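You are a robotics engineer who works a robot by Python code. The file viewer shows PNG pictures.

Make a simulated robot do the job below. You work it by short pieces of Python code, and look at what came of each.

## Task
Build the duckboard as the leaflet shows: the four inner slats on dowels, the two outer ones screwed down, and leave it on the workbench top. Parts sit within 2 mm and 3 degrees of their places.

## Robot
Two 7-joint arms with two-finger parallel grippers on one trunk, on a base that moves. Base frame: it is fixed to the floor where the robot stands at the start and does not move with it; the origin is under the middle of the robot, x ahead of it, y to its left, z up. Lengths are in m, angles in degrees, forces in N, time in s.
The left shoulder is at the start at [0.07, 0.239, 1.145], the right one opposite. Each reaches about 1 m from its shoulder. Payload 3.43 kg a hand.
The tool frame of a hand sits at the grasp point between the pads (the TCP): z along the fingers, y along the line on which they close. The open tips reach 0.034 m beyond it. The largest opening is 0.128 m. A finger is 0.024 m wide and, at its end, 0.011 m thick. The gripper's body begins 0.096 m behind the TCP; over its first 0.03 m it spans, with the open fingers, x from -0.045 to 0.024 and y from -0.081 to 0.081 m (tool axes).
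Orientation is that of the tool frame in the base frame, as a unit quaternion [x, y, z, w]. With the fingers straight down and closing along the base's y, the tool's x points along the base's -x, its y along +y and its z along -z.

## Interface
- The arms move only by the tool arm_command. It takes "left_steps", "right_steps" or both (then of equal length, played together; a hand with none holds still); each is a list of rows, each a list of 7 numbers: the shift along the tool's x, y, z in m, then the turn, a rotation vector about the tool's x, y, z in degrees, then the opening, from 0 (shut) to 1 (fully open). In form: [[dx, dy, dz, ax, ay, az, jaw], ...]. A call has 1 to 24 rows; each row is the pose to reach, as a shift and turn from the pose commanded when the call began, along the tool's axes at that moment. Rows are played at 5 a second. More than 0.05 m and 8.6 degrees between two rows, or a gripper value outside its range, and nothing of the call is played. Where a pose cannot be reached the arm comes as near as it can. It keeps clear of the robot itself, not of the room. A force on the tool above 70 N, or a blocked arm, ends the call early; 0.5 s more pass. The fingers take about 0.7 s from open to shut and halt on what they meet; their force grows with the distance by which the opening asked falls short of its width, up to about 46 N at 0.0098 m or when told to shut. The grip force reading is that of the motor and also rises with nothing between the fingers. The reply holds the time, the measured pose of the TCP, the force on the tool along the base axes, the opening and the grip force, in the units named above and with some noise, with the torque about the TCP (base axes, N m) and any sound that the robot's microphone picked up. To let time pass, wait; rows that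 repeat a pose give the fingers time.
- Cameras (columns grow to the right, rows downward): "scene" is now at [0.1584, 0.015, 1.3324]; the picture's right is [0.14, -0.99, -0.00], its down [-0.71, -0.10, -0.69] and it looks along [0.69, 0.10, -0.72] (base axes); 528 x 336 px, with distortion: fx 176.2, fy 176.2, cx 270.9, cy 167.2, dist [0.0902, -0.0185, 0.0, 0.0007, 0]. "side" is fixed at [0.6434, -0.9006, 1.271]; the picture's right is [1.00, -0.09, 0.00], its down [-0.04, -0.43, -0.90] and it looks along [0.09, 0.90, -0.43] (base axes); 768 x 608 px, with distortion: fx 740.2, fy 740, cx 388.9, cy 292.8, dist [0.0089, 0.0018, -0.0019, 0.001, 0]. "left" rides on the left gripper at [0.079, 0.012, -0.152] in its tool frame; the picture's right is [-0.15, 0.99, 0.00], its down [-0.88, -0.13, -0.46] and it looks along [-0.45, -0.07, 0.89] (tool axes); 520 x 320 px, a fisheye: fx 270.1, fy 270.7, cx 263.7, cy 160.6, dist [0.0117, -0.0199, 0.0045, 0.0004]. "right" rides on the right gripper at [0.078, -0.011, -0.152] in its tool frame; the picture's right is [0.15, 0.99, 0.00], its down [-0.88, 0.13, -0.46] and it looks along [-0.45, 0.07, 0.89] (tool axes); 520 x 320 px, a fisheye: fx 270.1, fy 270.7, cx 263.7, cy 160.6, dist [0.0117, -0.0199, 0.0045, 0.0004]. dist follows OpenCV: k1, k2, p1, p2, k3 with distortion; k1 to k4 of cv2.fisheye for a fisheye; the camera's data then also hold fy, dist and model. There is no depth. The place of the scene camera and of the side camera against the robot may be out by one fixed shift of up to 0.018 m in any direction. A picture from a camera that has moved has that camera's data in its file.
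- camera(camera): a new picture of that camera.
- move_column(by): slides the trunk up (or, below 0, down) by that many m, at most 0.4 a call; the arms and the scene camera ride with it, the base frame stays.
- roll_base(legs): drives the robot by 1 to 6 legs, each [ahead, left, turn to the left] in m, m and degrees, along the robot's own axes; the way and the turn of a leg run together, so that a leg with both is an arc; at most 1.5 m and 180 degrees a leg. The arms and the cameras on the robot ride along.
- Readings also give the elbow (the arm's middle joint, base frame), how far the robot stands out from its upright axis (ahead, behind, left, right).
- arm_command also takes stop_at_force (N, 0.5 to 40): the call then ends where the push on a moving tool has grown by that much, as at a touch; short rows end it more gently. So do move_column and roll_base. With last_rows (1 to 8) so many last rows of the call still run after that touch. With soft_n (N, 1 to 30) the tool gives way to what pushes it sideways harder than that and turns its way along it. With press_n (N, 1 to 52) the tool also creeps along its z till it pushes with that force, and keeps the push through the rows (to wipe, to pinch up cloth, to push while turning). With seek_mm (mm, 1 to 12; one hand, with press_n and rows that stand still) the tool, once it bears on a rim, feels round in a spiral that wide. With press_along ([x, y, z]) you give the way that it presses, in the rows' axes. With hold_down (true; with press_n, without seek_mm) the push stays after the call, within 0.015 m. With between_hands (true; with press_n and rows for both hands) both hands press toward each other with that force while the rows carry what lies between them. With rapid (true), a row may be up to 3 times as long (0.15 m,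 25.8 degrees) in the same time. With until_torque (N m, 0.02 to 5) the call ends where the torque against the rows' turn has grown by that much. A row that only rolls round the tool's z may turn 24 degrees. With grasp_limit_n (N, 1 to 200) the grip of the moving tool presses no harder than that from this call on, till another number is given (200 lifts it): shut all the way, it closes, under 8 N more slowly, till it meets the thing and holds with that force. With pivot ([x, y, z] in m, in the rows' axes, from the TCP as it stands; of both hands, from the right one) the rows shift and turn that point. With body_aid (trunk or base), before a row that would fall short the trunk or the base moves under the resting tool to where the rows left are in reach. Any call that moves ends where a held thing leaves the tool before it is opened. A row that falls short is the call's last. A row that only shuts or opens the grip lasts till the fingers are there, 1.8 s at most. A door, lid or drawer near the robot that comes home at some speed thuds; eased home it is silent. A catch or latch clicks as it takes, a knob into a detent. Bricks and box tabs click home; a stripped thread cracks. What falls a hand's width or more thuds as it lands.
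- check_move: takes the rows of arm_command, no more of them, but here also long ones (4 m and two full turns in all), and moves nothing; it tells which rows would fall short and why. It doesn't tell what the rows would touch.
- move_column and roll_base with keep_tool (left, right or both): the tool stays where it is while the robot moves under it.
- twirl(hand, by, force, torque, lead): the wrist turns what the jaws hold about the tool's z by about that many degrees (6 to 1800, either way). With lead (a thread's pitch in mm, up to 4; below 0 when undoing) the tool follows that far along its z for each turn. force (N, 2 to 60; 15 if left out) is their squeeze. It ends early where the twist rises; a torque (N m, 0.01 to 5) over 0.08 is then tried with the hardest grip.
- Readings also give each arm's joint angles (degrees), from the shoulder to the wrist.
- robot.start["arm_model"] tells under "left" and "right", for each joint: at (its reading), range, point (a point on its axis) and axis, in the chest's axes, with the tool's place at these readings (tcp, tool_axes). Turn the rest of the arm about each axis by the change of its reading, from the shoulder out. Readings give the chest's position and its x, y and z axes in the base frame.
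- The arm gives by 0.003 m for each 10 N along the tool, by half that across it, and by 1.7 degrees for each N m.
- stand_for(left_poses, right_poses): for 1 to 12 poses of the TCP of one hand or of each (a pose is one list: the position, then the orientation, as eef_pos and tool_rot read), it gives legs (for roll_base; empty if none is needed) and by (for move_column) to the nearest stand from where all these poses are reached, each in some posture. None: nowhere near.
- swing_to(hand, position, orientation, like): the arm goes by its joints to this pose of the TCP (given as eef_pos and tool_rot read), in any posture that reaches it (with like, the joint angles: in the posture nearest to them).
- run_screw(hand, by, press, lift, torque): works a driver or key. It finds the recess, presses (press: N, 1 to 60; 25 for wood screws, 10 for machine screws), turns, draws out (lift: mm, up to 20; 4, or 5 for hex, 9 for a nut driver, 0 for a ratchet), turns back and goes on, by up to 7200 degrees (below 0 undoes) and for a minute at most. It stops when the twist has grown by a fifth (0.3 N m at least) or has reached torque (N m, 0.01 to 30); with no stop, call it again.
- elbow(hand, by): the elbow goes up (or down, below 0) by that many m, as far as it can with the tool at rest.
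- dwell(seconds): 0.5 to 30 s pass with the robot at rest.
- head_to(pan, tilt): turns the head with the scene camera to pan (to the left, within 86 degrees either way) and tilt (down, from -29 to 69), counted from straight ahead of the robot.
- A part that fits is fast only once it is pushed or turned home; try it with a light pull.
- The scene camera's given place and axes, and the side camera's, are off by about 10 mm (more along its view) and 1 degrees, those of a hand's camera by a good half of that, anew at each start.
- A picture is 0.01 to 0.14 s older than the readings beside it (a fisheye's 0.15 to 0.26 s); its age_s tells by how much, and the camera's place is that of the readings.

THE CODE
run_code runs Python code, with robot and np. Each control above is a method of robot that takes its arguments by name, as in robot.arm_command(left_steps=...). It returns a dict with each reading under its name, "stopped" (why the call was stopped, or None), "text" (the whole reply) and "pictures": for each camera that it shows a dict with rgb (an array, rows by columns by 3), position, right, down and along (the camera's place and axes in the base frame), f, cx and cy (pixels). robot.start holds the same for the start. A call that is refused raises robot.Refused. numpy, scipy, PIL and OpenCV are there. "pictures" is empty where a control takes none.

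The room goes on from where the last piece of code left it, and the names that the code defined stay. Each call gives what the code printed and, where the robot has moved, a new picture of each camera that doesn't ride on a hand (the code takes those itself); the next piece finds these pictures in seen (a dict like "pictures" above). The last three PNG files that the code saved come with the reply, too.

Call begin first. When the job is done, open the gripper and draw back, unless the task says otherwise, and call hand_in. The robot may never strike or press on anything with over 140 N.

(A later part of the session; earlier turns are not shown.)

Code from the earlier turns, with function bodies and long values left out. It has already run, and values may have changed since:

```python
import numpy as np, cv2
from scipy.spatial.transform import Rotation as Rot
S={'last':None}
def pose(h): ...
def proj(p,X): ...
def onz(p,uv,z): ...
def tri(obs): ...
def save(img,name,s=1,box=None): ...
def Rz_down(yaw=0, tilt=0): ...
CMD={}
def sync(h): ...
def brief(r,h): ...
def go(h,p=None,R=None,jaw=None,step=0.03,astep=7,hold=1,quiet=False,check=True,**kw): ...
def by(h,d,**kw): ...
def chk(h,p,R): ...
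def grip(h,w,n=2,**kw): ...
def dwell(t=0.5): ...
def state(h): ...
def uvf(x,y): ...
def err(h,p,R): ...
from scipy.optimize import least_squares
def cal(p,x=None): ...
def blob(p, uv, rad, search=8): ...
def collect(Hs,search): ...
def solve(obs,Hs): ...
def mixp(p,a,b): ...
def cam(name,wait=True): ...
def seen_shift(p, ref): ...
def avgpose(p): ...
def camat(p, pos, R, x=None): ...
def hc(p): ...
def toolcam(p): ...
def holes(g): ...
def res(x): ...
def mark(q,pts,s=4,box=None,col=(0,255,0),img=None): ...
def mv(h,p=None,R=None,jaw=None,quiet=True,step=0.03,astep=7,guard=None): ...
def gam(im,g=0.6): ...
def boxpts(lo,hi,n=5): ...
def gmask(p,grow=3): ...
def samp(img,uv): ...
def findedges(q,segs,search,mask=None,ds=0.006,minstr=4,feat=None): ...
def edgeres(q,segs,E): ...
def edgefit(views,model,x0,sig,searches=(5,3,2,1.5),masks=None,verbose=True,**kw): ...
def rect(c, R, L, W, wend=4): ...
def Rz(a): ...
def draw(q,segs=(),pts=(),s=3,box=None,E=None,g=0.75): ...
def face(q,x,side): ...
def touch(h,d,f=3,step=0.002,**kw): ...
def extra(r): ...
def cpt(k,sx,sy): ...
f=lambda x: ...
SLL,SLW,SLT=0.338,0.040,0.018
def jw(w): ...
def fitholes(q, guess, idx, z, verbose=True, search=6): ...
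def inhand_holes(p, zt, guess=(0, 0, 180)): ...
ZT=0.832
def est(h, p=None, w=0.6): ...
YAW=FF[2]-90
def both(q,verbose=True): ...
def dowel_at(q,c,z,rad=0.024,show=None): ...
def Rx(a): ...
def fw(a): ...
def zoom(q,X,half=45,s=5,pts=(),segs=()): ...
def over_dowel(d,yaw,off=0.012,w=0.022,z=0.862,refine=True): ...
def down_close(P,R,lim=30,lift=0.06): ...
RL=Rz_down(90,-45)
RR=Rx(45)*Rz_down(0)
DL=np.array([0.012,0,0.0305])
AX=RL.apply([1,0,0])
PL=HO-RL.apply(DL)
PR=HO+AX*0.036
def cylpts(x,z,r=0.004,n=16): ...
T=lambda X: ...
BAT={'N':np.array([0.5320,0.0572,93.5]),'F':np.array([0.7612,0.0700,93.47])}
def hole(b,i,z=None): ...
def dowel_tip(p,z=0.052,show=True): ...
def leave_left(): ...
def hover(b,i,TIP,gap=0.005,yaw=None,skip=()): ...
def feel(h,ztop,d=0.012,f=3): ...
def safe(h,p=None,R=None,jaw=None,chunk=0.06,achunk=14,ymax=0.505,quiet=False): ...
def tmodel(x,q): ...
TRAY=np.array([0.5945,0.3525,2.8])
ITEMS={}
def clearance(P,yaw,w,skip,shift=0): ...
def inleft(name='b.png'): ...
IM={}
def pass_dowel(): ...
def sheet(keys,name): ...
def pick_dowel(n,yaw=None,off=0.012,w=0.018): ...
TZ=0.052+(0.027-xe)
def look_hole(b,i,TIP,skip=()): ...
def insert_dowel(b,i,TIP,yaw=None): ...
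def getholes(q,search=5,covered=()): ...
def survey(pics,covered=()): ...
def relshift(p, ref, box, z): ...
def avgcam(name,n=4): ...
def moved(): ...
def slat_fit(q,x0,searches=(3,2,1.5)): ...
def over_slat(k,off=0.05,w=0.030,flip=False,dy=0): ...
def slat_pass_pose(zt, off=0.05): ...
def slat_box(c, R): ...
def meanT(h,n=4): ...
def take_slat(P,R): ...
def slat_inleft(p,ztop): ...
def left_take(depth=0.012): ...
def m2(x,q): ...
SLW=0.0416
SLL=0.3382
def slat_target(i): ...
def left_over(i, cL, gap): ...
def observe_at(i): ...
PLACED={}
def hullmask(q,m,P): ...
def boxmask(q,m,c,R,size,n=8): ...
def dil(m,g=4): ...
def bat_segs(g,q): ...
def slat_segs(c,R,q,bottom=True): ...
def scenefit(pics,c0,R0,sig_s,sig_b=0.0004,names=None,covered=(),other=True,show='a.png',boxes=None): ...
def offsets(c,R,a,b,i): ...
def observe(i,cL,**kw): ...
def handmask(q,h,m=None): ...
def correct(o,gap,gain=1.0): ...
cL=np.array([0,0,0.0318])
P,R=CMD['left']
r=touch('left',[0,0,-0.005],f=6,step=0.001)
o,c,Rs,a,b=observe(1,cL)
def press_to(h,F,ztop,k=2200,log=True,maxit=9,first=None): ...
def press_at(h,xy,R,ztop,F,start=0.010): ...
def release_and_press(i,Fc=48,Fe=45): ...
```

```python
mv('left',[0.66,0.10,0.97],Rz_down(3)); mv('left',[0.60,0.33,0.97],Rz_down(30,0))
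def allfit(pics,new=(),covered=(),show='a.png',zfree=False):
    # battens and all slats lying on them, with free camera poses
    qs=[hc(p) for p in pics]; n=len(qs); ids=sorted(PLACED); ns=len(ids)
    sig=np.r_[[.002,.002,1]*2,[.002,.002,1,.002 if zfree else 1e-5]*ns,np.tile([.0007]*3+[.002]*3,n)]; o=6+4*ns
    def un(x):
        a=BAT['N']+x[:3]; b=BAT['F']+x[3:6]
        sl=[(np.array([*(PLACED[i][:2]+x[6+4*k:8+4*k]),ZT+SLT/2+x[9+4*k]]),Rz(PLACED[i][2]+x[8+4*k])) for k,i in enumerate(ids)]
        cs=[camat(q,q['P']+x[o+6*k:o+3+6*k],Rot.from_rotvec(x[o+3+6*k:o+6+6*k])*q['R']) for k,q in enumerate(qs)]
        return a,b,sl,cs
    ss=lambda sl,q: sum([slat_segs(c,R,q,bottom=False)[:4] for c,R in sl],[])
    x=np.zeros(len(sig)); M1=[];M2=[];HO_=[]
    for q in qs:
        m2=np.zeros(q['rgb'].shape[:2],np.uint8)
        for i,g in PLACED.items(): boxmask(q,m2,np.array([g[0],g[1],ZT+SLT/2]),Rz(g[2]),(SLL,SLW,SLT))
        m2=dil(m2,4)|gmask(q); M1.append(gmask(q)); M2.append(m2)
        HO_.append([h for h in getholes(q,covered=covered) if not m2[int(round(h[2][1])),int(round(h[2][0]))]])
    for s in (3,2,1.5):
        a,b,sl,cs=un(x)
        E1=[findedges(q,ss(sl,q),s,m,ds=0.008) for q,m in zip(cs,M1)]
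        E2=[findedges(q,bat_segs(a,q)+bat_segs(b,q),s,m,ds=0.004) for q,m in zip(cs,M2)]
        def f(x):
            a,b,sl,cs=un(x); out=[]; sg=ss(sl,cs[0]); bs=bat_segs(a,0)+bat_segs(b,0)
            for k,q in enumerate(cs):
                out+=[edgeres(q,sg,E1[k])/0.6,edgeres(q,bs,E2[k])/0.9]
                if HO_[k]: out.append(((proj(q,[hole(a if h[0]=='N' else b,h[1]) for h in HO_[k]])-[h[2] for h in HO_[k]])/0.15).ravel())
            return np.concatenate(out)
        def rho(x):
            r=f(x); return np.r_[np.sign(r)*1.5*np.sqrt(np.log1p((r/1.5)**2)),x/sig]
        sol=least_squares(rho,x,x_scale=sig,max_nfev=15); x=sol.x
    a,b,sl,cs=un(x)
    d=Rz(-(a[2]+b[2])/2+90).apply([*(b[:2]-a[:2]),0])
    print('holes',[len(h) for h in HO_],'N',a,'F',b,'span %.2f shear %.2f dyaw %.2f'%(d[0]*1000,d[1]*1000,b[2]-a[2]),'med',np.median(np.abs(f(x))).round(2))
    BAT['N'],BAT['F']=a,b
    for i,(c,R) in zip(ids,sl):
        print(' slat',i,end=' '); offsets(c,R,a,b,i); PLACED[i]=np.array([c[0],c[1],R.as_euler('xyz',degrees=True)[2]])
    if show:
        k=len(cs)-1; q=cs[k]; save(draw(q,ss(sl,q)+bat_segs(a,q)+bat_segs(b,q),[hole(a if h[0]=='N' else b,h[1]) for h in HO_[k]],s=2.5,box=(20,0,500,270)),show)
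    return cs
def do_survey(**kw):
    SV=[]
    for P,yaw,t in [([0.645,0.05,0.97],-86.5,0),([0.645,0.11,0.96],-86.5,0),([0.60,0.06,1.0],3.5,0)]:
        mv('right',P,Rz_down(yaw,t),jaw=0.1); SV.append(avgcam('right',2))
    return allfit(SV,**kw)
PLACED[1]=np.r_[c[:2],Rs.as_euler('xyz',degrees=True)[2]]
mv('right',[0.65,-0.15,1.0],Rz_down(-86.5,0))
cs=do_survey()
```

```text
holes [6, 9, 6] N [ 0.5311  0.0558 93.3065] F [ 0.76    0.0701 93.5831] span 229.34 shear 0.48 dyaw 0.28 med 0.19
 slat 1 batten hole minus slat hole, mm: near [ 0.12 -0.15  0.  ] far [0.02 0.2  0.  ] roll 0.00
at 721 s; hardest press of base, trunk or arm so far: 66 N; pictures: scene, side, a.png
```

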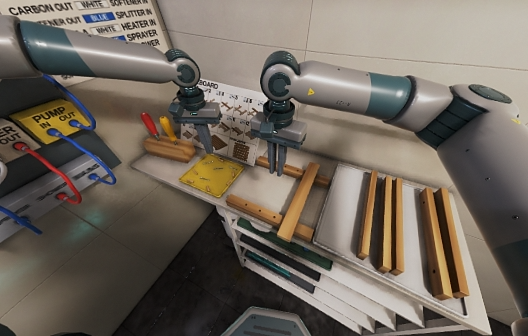

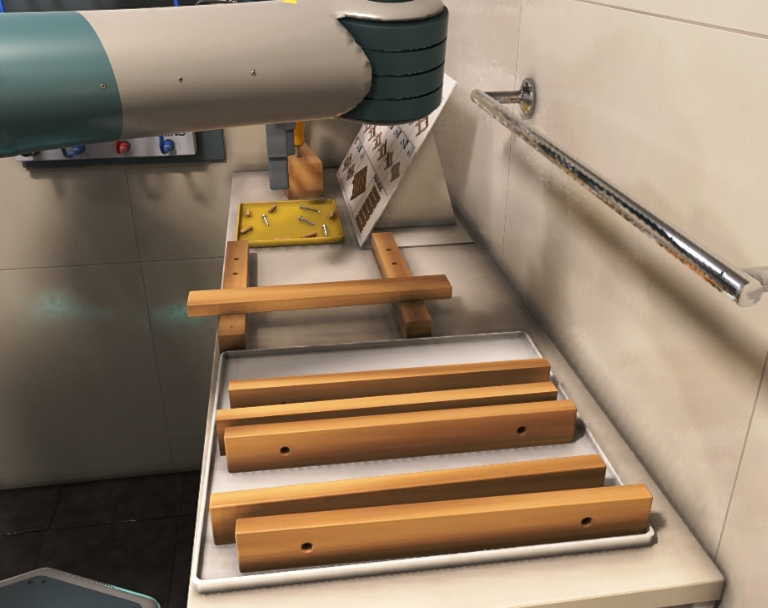

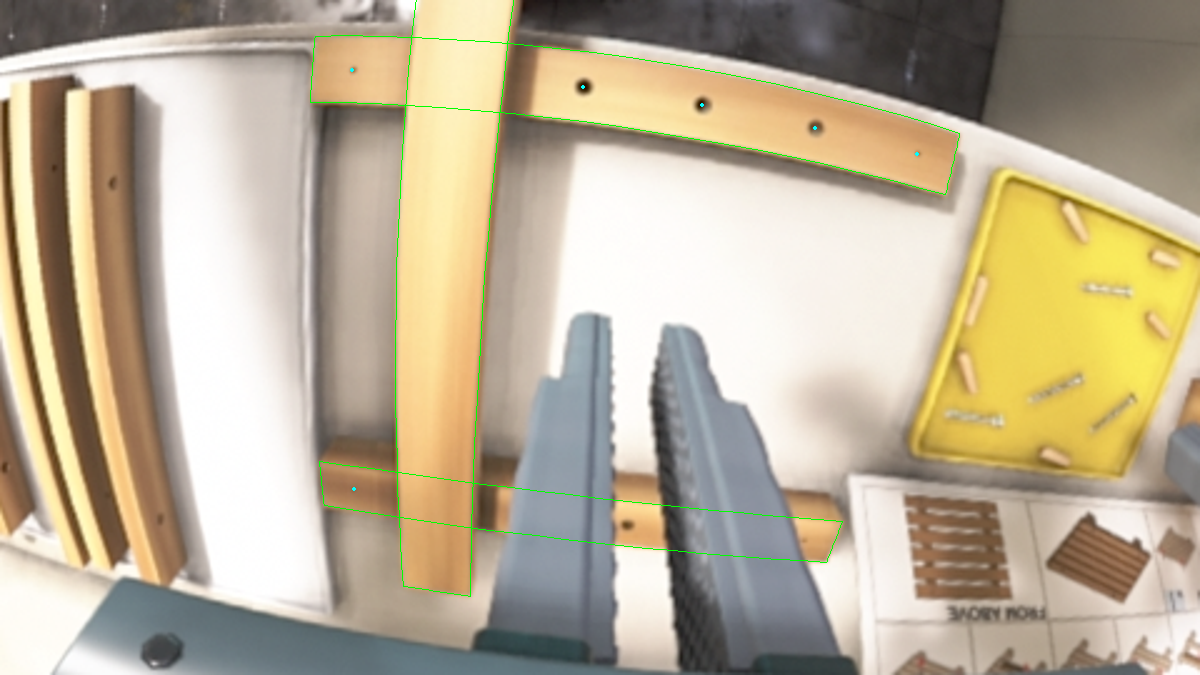

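```python
def pass_dowel(xe):
    global TZ
    xt=max(0.0148,xe-0.0122); TZ=0.034+0.030-(xe-xt)
    w=S['last']['left_width']; assert 0.005<w<0.0085
    go('left',[CMD['left'][0][0],CMD['left'][0][1],0.94],check=False,quiet=True)
    if np.abs(err('right',PR+AX*0.10,RR)[0]).max()>0.01: mv('right',PR+AX*0.10,RR,jaw=jw(0.022))
    yl=(CMD['left'][1]*Rz_down(0).inv()).as_euler('xyz',degrees=True)[2]
    if yl<-30: mv('left',[0.60,0.30,0.96],Rz_down(-10,0))
    mv('left',[0.60,0.22,0.95],Rz_down(60,0))
    mv('left',PL,RL)
    mv('right',PR+AX*0.03,RR,jaw=jw(0.022))
    ql=est('left'); qr=est('right')
    D=CMD['left'][0]+CMD['left'][1].apply(DL)
    r=go('right',D+AX*(0.022+xt)+RR.apply([0,0.0003,0]),RR,step=0.005,stop_at_force=3,check=False,quiet=True)
    if r['stopped']: raise RuntimeError('met something')
    qr=hc(cam('right')); IM['pass']=zoom(qr,D,half=40,s=4)
    r=grip('right',0,n=3,grasp_limit_n=200)
    assert 0.005<r['right_width']<0.0085
    grip('left',0.03,n=3,quiet=True)
    r=go('right',CMD['right'][0]+AX*0.012,check=False,quiet=True); assert not r['stopped']
    pl=cam('left'); pr=cam('right'); ql=hc(pl); qr=hc(pr)
    tip=dowel_tip(pr,z=TZ); print('tip',tip)
    T=lambda X: qr['P']+qr['R'].apply(X)
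    IM['side']=zoom(ql,T([0,0,0.04]),half=26,s=6.155,pts=T(np.array(cylpts(tip[0],TZ)+[[sx*0.012,0.015,0.034] for sx in(-1,1)])))
    IM['tip']=zoom(toolcam(pr),[0,0,0.04],half=26,s=6.155,pts=cylpts(tip[0],TZ))
    sheet(['inleft','pass','side','tip'],'b.png')
    assert abs(tip[0])<0.004
    return tip
def right_wait():
    if CMD['right'][0][2]<0.95: go('right',[*CMD['right'][0][:2],0.96],check=False,quiet=True)
    mv('right',PR+AX*0.10,RR,jaw=jw(0.022))
right_wait()
xe=pick_dowel('D4',off=0.015,w=0.014)
TIP=pass_dowel(xe)
```

```text
elbow raised [0.2929, 0.4422, 1.3258]
dowel [ 0.5248  0.3156 59.0659] [0.0302 0.0083] hand [0.5335 0.3281 0.8608]
clear (np.float64(1.3), np.float64(10.4))
  >> stopped in row 3 (left hand): force
floor at 0.8479 True
Traceback (most recent call last):
  File "code75", line 34, in <module>
    xe=pick_dowel('D4',off=0.015,w=0.014)
  File "code53", line 39, in pick_dowel
    down_close(np.r_[d[:2],0]+fw(y)*off,Rz_down(y))
    ~~~~~~~~~~^^^^^^^^^^^^^^^^^^^^^^^^^^^^^^^^^^^^^
  File "code40", line 19, in down_close
    if z>0.8425: raise RuntimeError('stood on something')
                 ^^^^^^^^^^^^^^^^^^^^^^^^^^^^^^^^^^^^^^^^
RuntimeError: stood on something
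at 731 s; hardest press of base, trunk or arm so far: 66 N; pictures: scene, side, a.png
```

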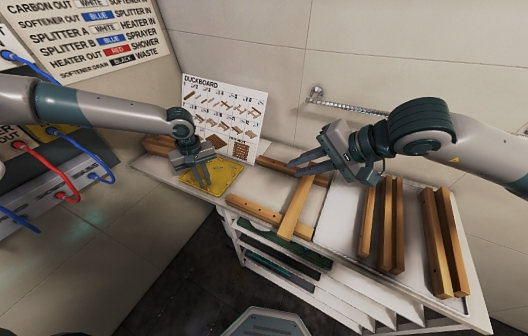

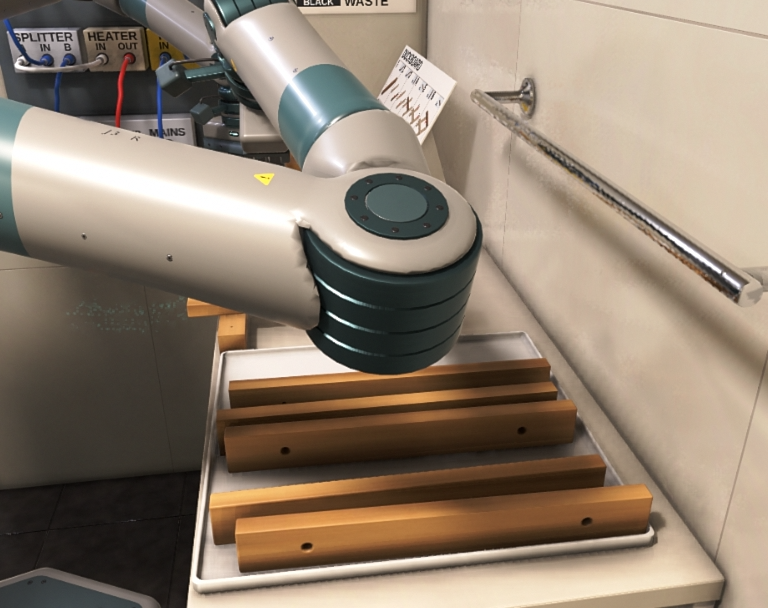

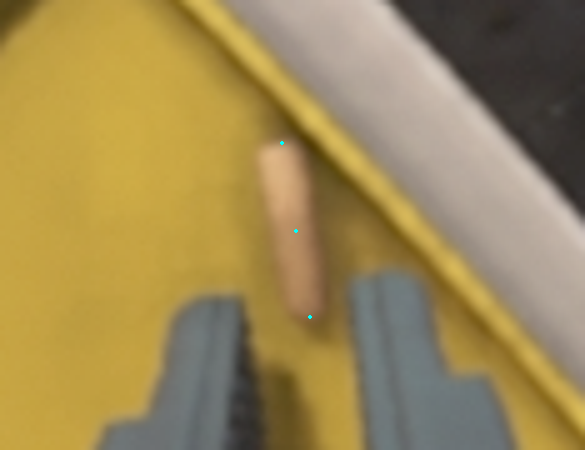

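```python
p=cam('left'); q=hc(p); print(q['P'])
rim=rect(np.array([TRAY[0],TRAY[1],0.814]),Rz(TRAY[2]),0.172,0.192)
save(zoom(q,q['P']+[0,0,-0.034],half=45,s=7,segs=rim),'a.png')
```

```text
[0.5338 0.3291 0.8469]
at 732 s; hardest press of base, trunk or arm so far: 66 N; pictures: scene, side, a.png
```

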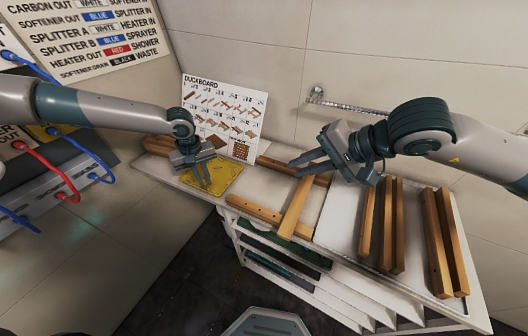

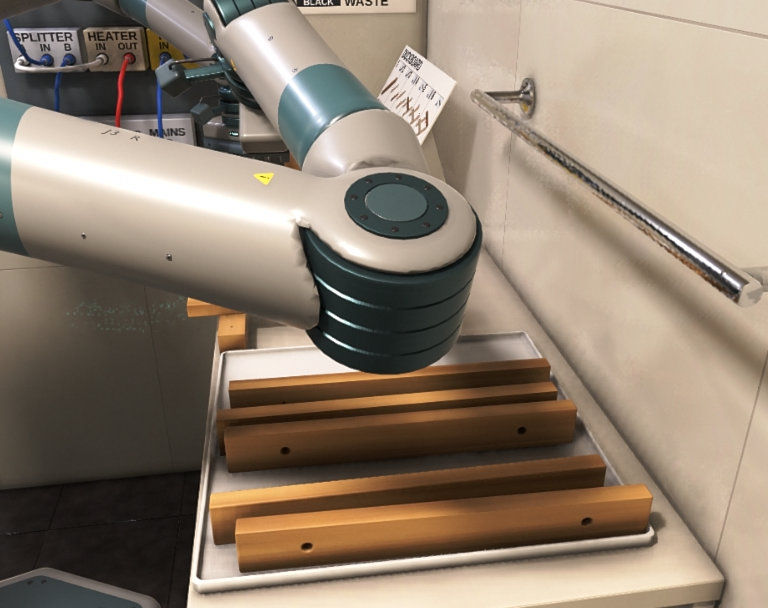

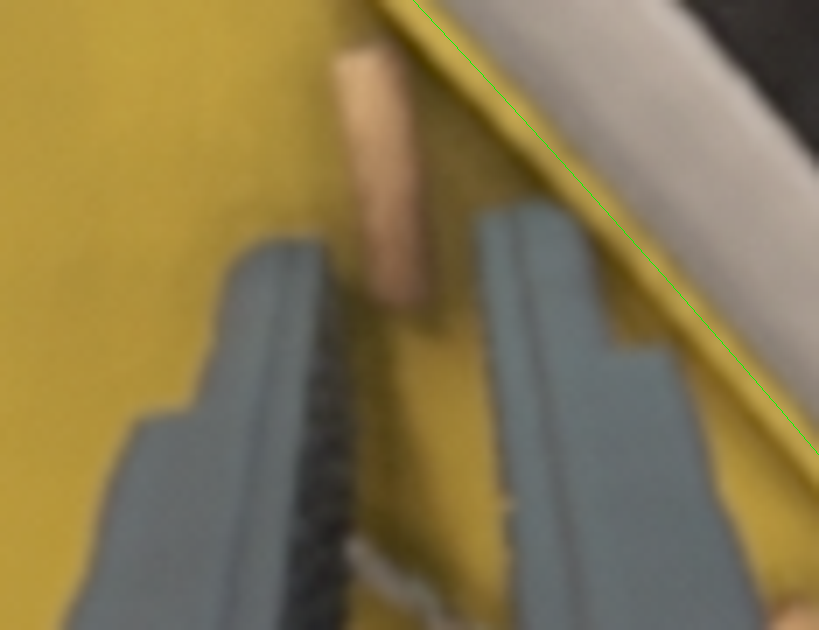

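```python
def clearance(P,yaw,w,skip,shift=0):
    pts=np.array([[u,s*(w/2+v)+shift] for u in np.linspace(-0.012,0.012,7) for v in np.linspace(0,0.012,4) for s in(-1,1)])
    W=P[:2]+Rz(yaw).apply(np.c_[pts,np.zeros(len(pts))])[:,:2]
    L=Rz(-TRAY[2]).apply(np.c_[W-TRAY[:2],np.zeros(len(W))])
    cw=min((0.0835-np.abs(L[:,0])).min(),(0.0935-np.abs(L[:,1])).min()); co=1
    for n,(d,hl,rad) in ITEMS.items():
        if n==skip: continue
        l=Rz(-d[2]).apply(np.c_[W-d[:2],np.zeros(len(W))]); co=min(co,(np.hypot(np.maximum(np.abs(l[:,0])-hl+rad,0),l[:,1])-rad).min())
    return float(round(cw*1000,1)),float(round(co*1000,1))
by('left',[0,0,0.004],check=False,quiet=True)
R=CMD['left'][1]; P=CMD['left'][0]+R.apply([0,-0.0022,0])
go('left',P,check=False,quiet=True)
down_close(P,R); del ITEMS['D4']; xe=inleft()
TIP=pass_dowel(xe)
```

```text
>> stopped in row 6 (left hand): force
floor at 0.8391 True
left t=737.1 pos [0.5359 0.3276 0.8402] F [-0.7, -0.6, 0.7] T [-0.02, -0.02, -0.01] w 0.0062 g 41.1 stopped: None
left t=738.7 pos [0.5329 0.3283 0.9013] F [-0.1, -0.3, -0.4] T [0.0, -0.02, 0.05] w 0.0062 g 40.4 stopped: None
free end at x=0.0331 width 0.0062
elbow raised [0.248, 0.4707, 1.3094]
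right t=755.2 pos [0.6006 0.0516 0.9634] F [-1.4, 0.8, 1.3] T [0.11, 0.03, 0.02] w 0.0063 g 45.9 stopped: None
tip [-0.0002  0.0005  0.0518]
at 758 s; hardest press of base, trunk or arm so far: 66 N; pictures: scene, side, b.png
```

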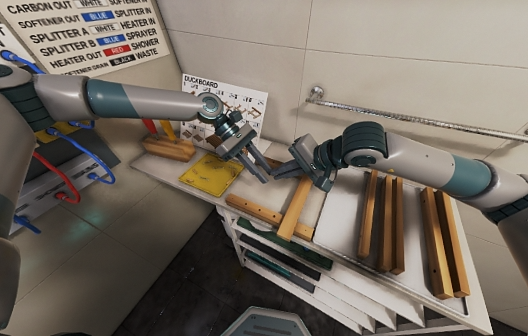

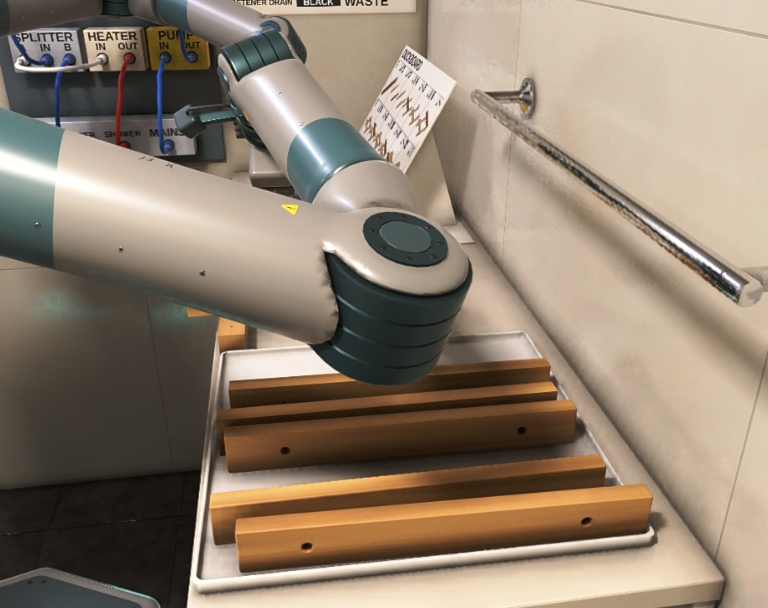

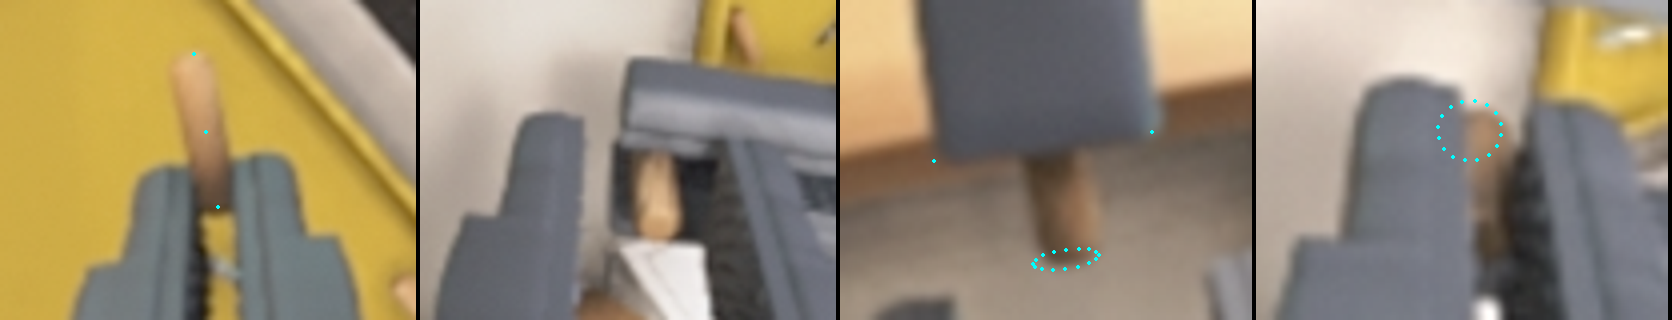

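```python
def leave_left():
    go('left',CMD['left'][0]-RL.apply([0,0,0.05]),check=False,quiet=True)
    mv('left',[0.60,0.27,0.96],Rz_down(80,0))
    mv('left',[0.62,0.385,0.97],Rz_down(60,0))
leave_left()
insert_dowel('N',4,TIP)
```

```text
holes [0, 2, 3, 5] pose [ 0.5317  0.0559 93.3036] scale 1.0025 res mm 0.06
hole-tip mm [-1.319  -0.9175 -7.6555]
holes [0, 2, 3, 5] pose [ 0.5307  0.055  93.2872] scale 1.0008 res mm 0.1
hole-tip mm [ 0.1968  0.3544 -2.0987]
  >> stopped in row 6 (right hand): force
depth at 5 N 6.4
  depth 7.1 [-0.62, -1.08, 7.73]
  depth 8.0 [-0.69, -1.63, 13.58]
  depth 12.8 [1.72, -0.2, 19.69]
  >> stopped in row 6 (right hand): force
felt 19.8 mm True
   stands 18.1 [-0.56 -2.87 21.4 ]
   stands 14.0 [ 1.45 -3.16 33.07]
   stands 10.2 [ 0.69 -2.53 42.03]
   stands 9.1 [ 0.8  -2.55 49.79]
   stands 9.1 [ 0.18 -1.89 52.25]
  >> stopped in row 5 (right hand): force
felt 9.9 mm True
holes [0, 2, 3, 5] pose [ 0.5326  0.056  92.9951] scale 1.0013 res mm 0.06
at 797 s; hardest press of base, trunk or arm so far: 66 N; pictures: scene, side, c.png
```

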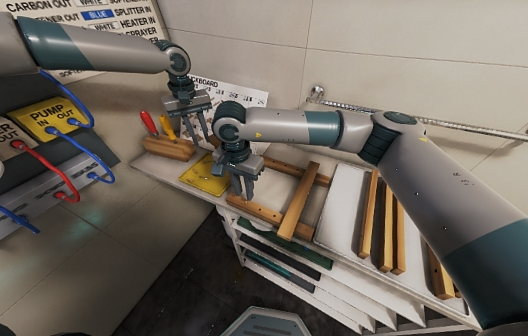

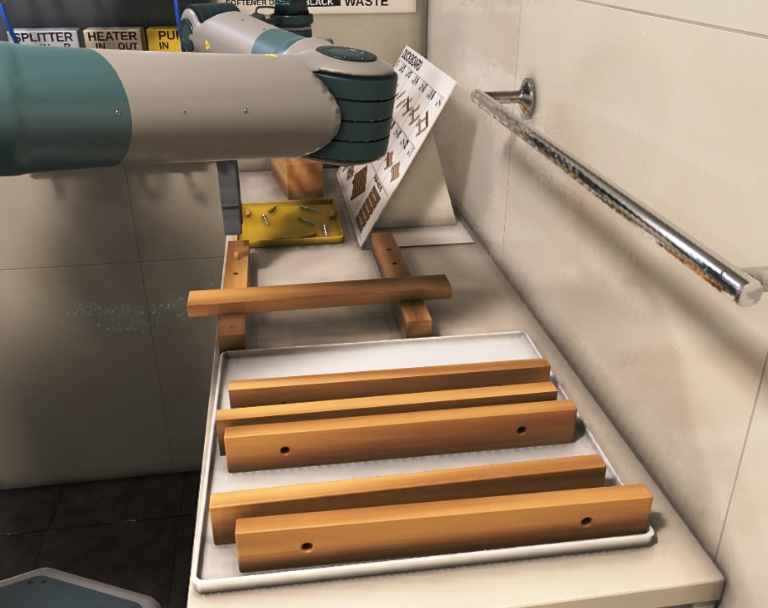

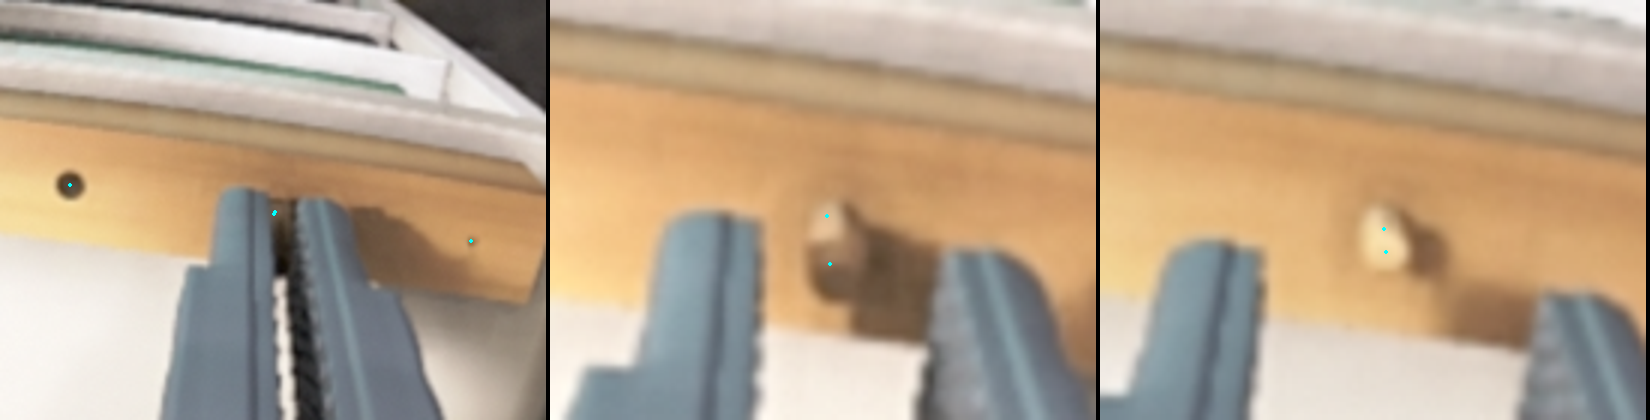

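```python
right_wait()
DV=[]
for P,yaw,t in [([0.60,0.44,1.03],80,25),([0.63,0.46,1.06],50,20),([0.60,0.47,1.08],10,0)]:
    mv('left',P,Rz_down(yaw,t),jaw=1); state('left'); DV.append(cam('left'))
save(np.vstack([p['rgb'][:240] for p in DV]),'a.png',2)
```

```text
left elbow [0.2717, 0.4585, 1.3154] q [122.1, 44.9, -123.8, 102.3, 85.8, -84.6, 110.8] chest [0.1388, -0.1553, 1.1587] base [0.1345, -0.1576, 21.5]
left elbow [0.2455, 0.4724, 1.3059] q [121.2, 49.4, -117.9, 95.4, 90.4, -78.3, 71.4] chest [0.1387, -0.1552, 1.1587] base [0.1345, -0.1576, 21.5]
elbow raised [0.2473, 0.451, 1.3459]
left elbow [0.2538, 0.4682, 1.3079] q [121.6, 47.5, -118.6, 79.6, 111.0, -89.5, 15.0] chest [0.1387, -0.155, 1.1583] base [0.1345, -0.1576, 21.5]
at 814 s; hardest press of base, trunk or arm so far: 66 N; pictures: scene, side, a.png
```

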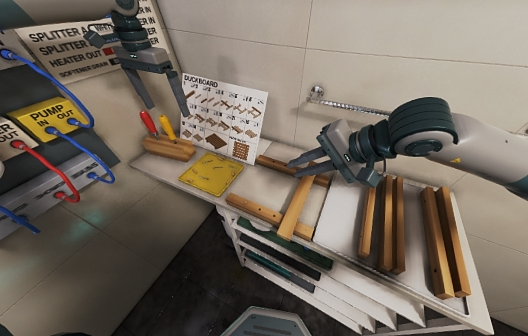

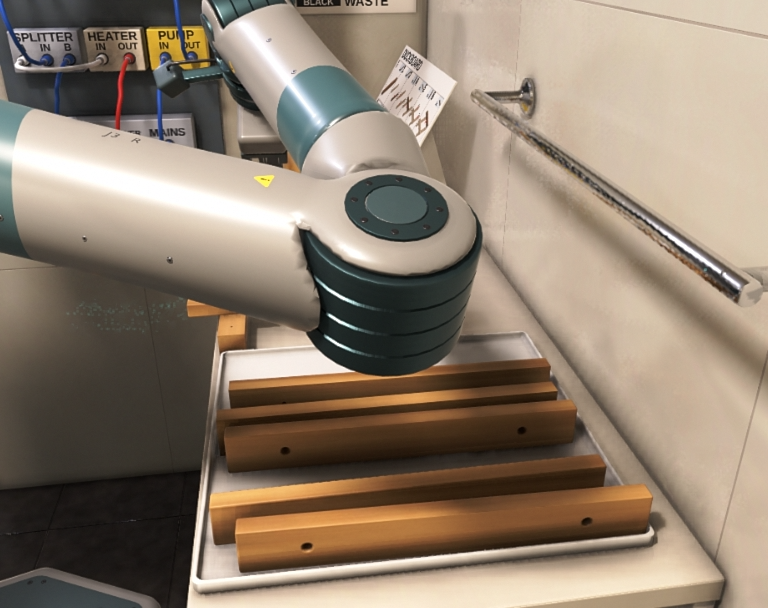

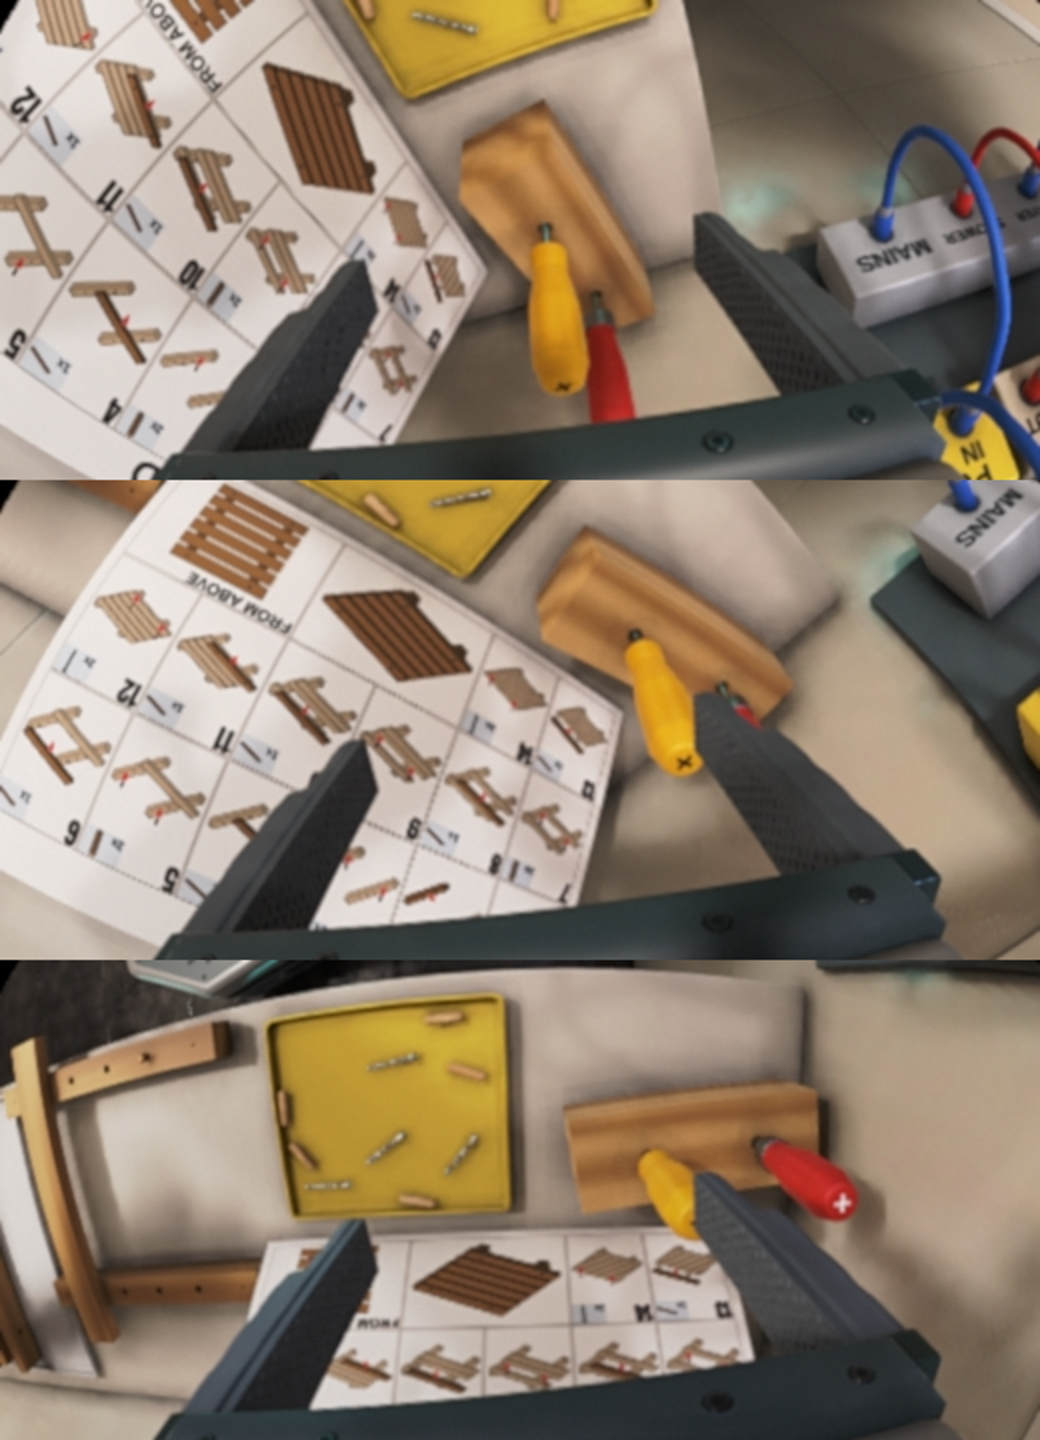

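```python
qs=[hc(p) for p in DV]
YT,e=tri([(qs[0],(563/2,386/2)),(qs[1],(684/2,282/2))]); print('yellow top',YT,e)
YB,e=tri([(qs[0],(545/2,229/2)),(qs[1],(634/2,155/2))]); print('yellow at block',YB,e)
RB,e=tri([(qs[0],(597/2,297/2)),(qs[1],(724/2,208/2)),(qs[2],(758/2,182/2))]); print('red at block',RB,e)
RT=onz(qs[2],(842/2,242/2),YT[2]+0.005)[0]; print(RT)
mv('left',[0.63,0.53,1.06],Rz_down(20,0)); state('left'); DV.append(avgcam('left',6)); q=hc(DV[-1])
save(np.hstack([zoom(q,YT,half=25,s=9),zoom(q,RT,half=25,s=9)]),'a.png'); save(q,'b.png',2)
```

```text
yellow top [0.6151 0.5585 0.9955] [3.566402664967022e-05, 3.566402664975244e-05]
yellow at block [0.6133 0.5542 0.8747] [0.00013775960428248494, 0.0001377596042825409]
red at block [0.5952 0.6393 0.8744] [0.00044961281791054783, 0.0006674246709153737, 0.0010823533134291267]
[0.5982 0.6373 1.0005]
left elbow [0.2957, 0.4579, 1.2895] q [116.3, 43.2, -119.7, 63.2, 111.4, -88.9, 13.3] chest [0.1389, -0.1548, 1.1583] base [0.1345, -0.1576, 21.5]
at 817 s; hardest press of base, trunk or arm so far: 66 N; pictures: scene, side, a.png, b.png
```

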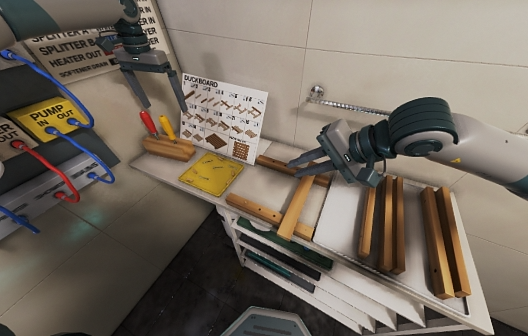

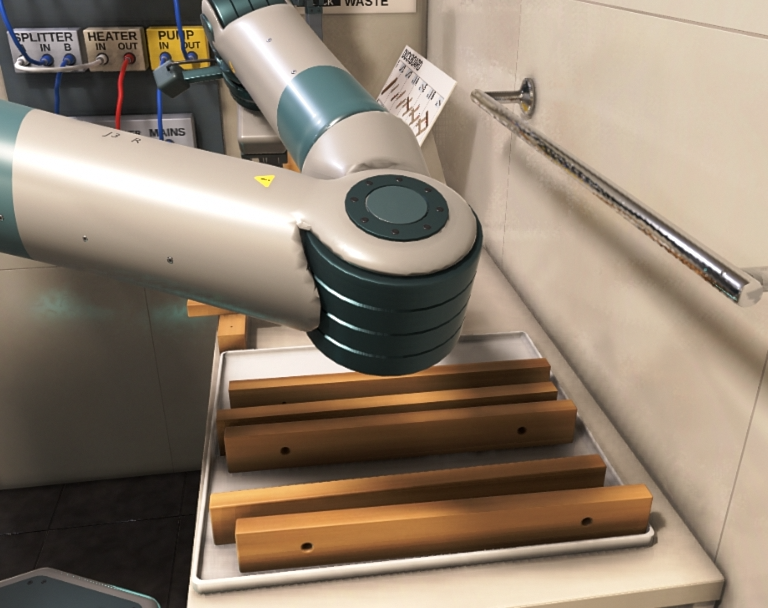

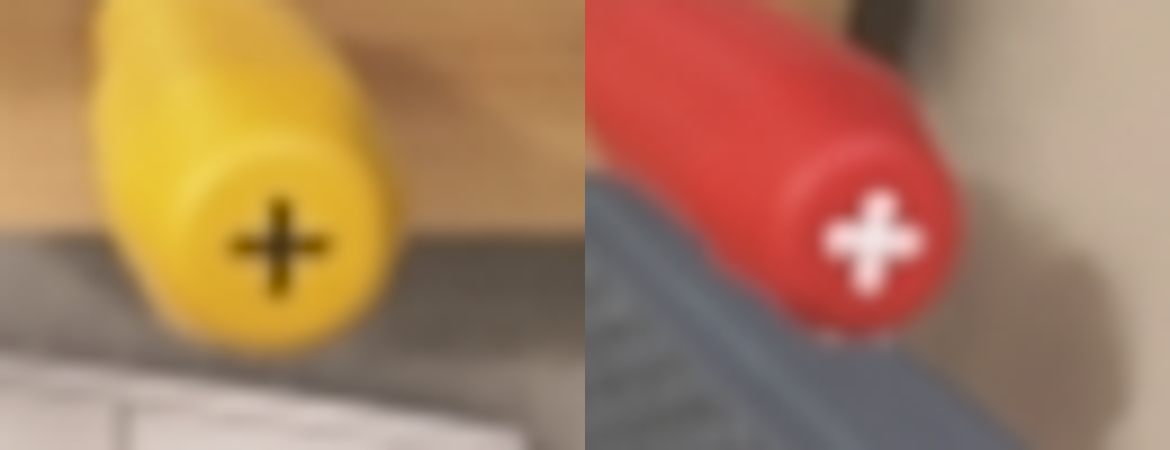

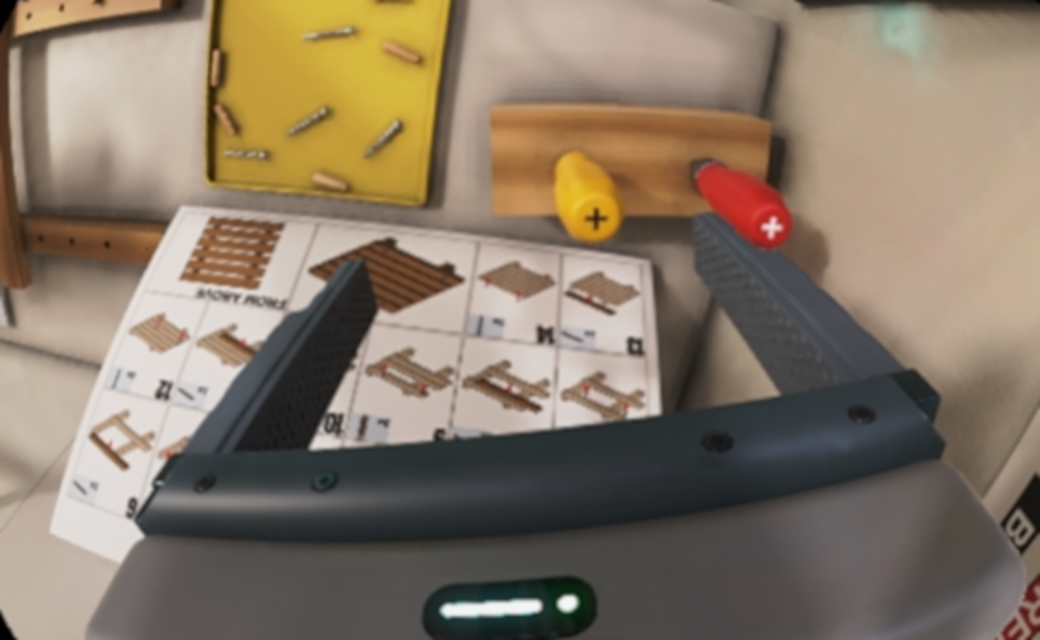

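```python
def put_down(P,R,w=0.016):
    z=CMD['left'][0][2]
    mv('left',[P[0],P[1],max(z,0.855)],R,step=0.02,guard=False)
    go('left',[P[0],P[1],0.847],check=False,quiet=True)
    r=touch('left',[0,0,-0.011],f=2.5,step=0.002); print('down at',pose('left')[0][2])
    grip('left',w,n=3,quiet=True); dwell(0.5)
    by('left',[0,0,0.022],check=False,quiet=True,step=0.008)
mv('left',[0.60,0.42,1.04],Rz_down(50,0))
d=ITEMS['D2'][0]; d=over_dowel(d,d[2],off=0.002,w=0.018); print(clearance(np.r_[d[:2],0]+fw(d[2])*0.002,d[2],0.018,'D2'))
down_close(np.r_[d[:2],0]+fw(d[2])*0.002,Rz_down(d[2]),lim=20,lift=0.018)
FREE=np.array([0.590,0.315,0])
put_down(FREE+fw(70)*0.002,Rz_down(70))
ITEMS['D2']=(np.r_[FREE[:2],70],0.015,0.004)
xe=pick_dowel('D2')
TIP=pass_dowel(xe)
```

```text
elbow raised [0.2661, 0.4514, 1.3392]
elbow raised [0.2756, 0.4494, 1.3287]
dowel [ 0.5652  0.4212 74.0826] [0.0301 0.0082] hand [0.5674 0.4237 0.862 ]
(3.5, 16.7)
floor at 0.84 False
left t=831.3 pos [0.5639 0.4225 0.84  ] F [-0.3, -0.6, 4.9] T [-0.03, 0.01, 0.06] w 0.0064 g 39.7 stopped: None
left t=832.2 pos [0.5643 0.422  0.8542] F [0.3, -0.4, 0.5] T [0.0, 0.01, 0.02] w 0.0064 g 40.0 stopped: None
  >> stopped in row 6 (left hand): force
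down at 0.8399
dowel [ 0.5939  0.3143 69.648 ] [0.0309 0.0089] hand [0.5935 0.3256 0.8625]
clear (47.1, 14.1)
  >> stopped in row 6 (left hand): force
floor at 0.8404 True
left t=844.8 pos [0.5975 0.3247 0.841 ] F [0.0, -0.2, 0.0] T [0.02, 0.03, 0.01] w 0.0064 g 36.8 stopped: None
left t=846.3 pos [0.5973 0.3249 0.8995] F [0.9, -0.8, 0.2] T [-0.02, 0.0, 0.02] w 0.0064 g 36.6 stopped: None
free end at x=0.0255 width 0.0064
right t=859.5 pos [0.5988 0.0562 0.9594] F [-0.5, 2.3, 3.9] T [0.23, 0.02, 0.04] w 0.0059 g 46.1 stopped: None
tip [-0.0006  0.0005  0.0533]
at 863 s; hardest press of base, trunk or arm so far: 66 N; pictures: scene, side, a.png, b.png
```

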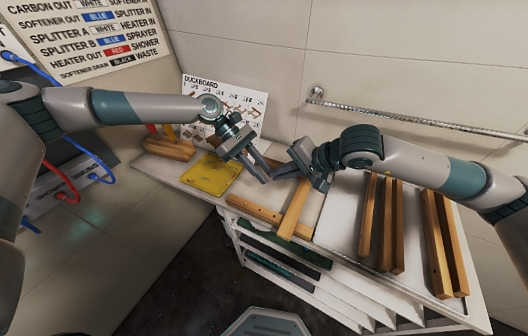

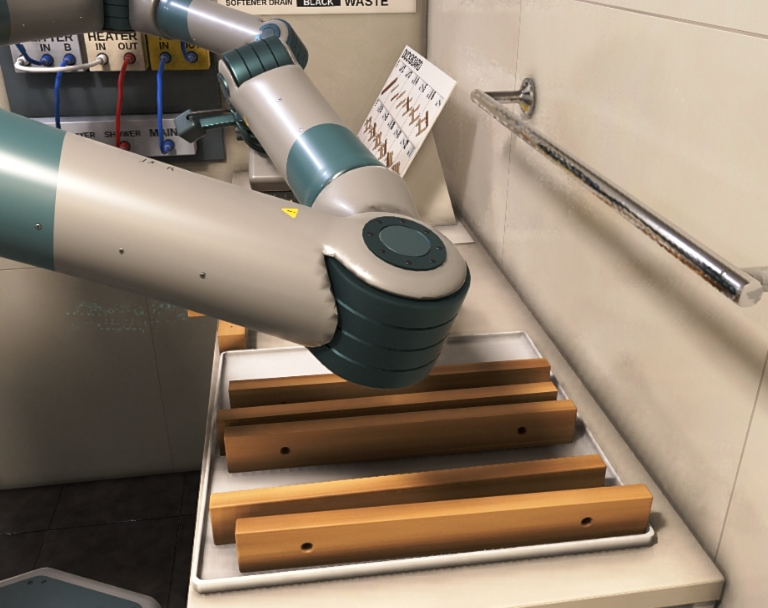

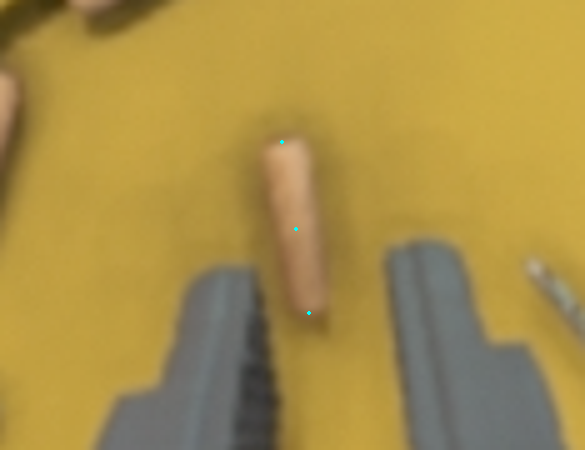

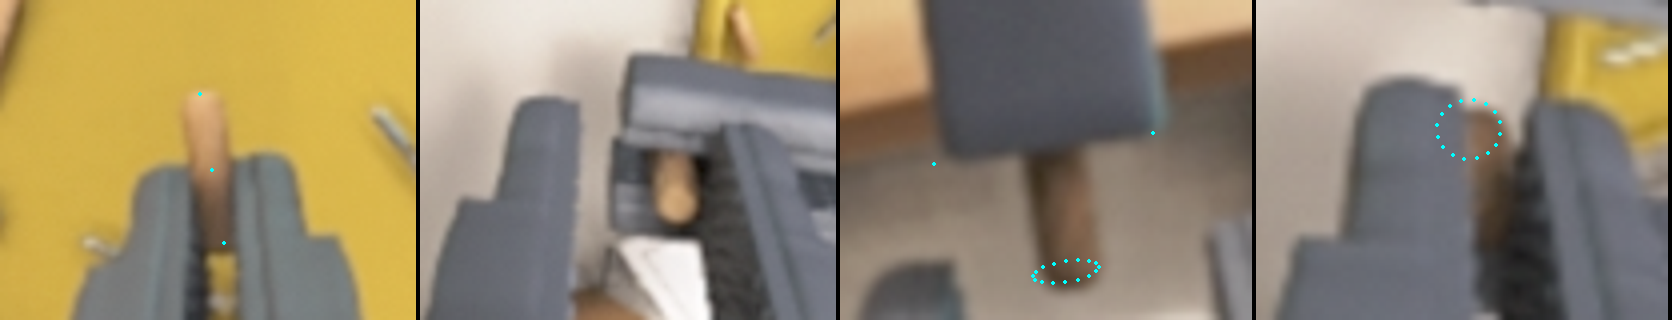

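```python
TIP=dowel_tip(cam('right'),z=0.0548); print(TIP)
leave_left()
print(chk('right',hole('F',4)+[0,0,0.06],Rz_down(YAW)))
insert_dowel('F',4,TIP)
```

```text
[-0.0011  0.0005  0.0548]
elbow raised [0.3066, 0.4671, 1.2298]
every row is in reach
holes [0, 2, 3, 5] pose [ 0.7592  0.0714 93.6236] scale 1.0017 res mm 0.07
hole-tip mm [-1.111  -0.5276 -7.0243]
holes [0, 2, 3, 5] pose [ 0.7608  0.0705 93.5167] scale 1.0016 res mm 0.12
hole-tip mm [-0.1383  1.3714 -2.9613]
holes [0, 2, 3, 5] pose [ 0.7608  0.0704 93.559 ] scale 1.0027 res mm 0.12
hole-tip mm [ 0.2267 -0.2594 -2.9981]
  >> stopped in row 7 (right hand): force
depth at 5 N 5.7
  depth 5.9 [-0.67, 0.16, 6.56]
  depth 9.0 [-0.82, -0.74, 13.01]
  depth 10.2 [-1.15, -3.31, 18.35]
  depth 13.0 [-1.8, -3.26, 23.67]
  >> stopped in row 7 (right hand): force
felt 18.2 mm True
   stands 17.4 [-0.66 -2.41 19.52]
   stands 15.0 [ 1.11 -3.21 31.81]
   stands 11.3 [-2.18 -4.58 40.23]
   stands 10.3 [ 0.46 -1.57 46.61]
   stands 10.2 [-1.61 -3.48 51.08]
  >> stopped in row 6 (right hand): force
felt 10.7 mm True
holes [0, 2, 3, 5] pose [ 0.7596  0.0708 93.6614] scale 0.9968 res mm 0.07
at 906 s; hardest press of base, trunk or arm so far: 66 N; pictures: scene, side, c.png
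```

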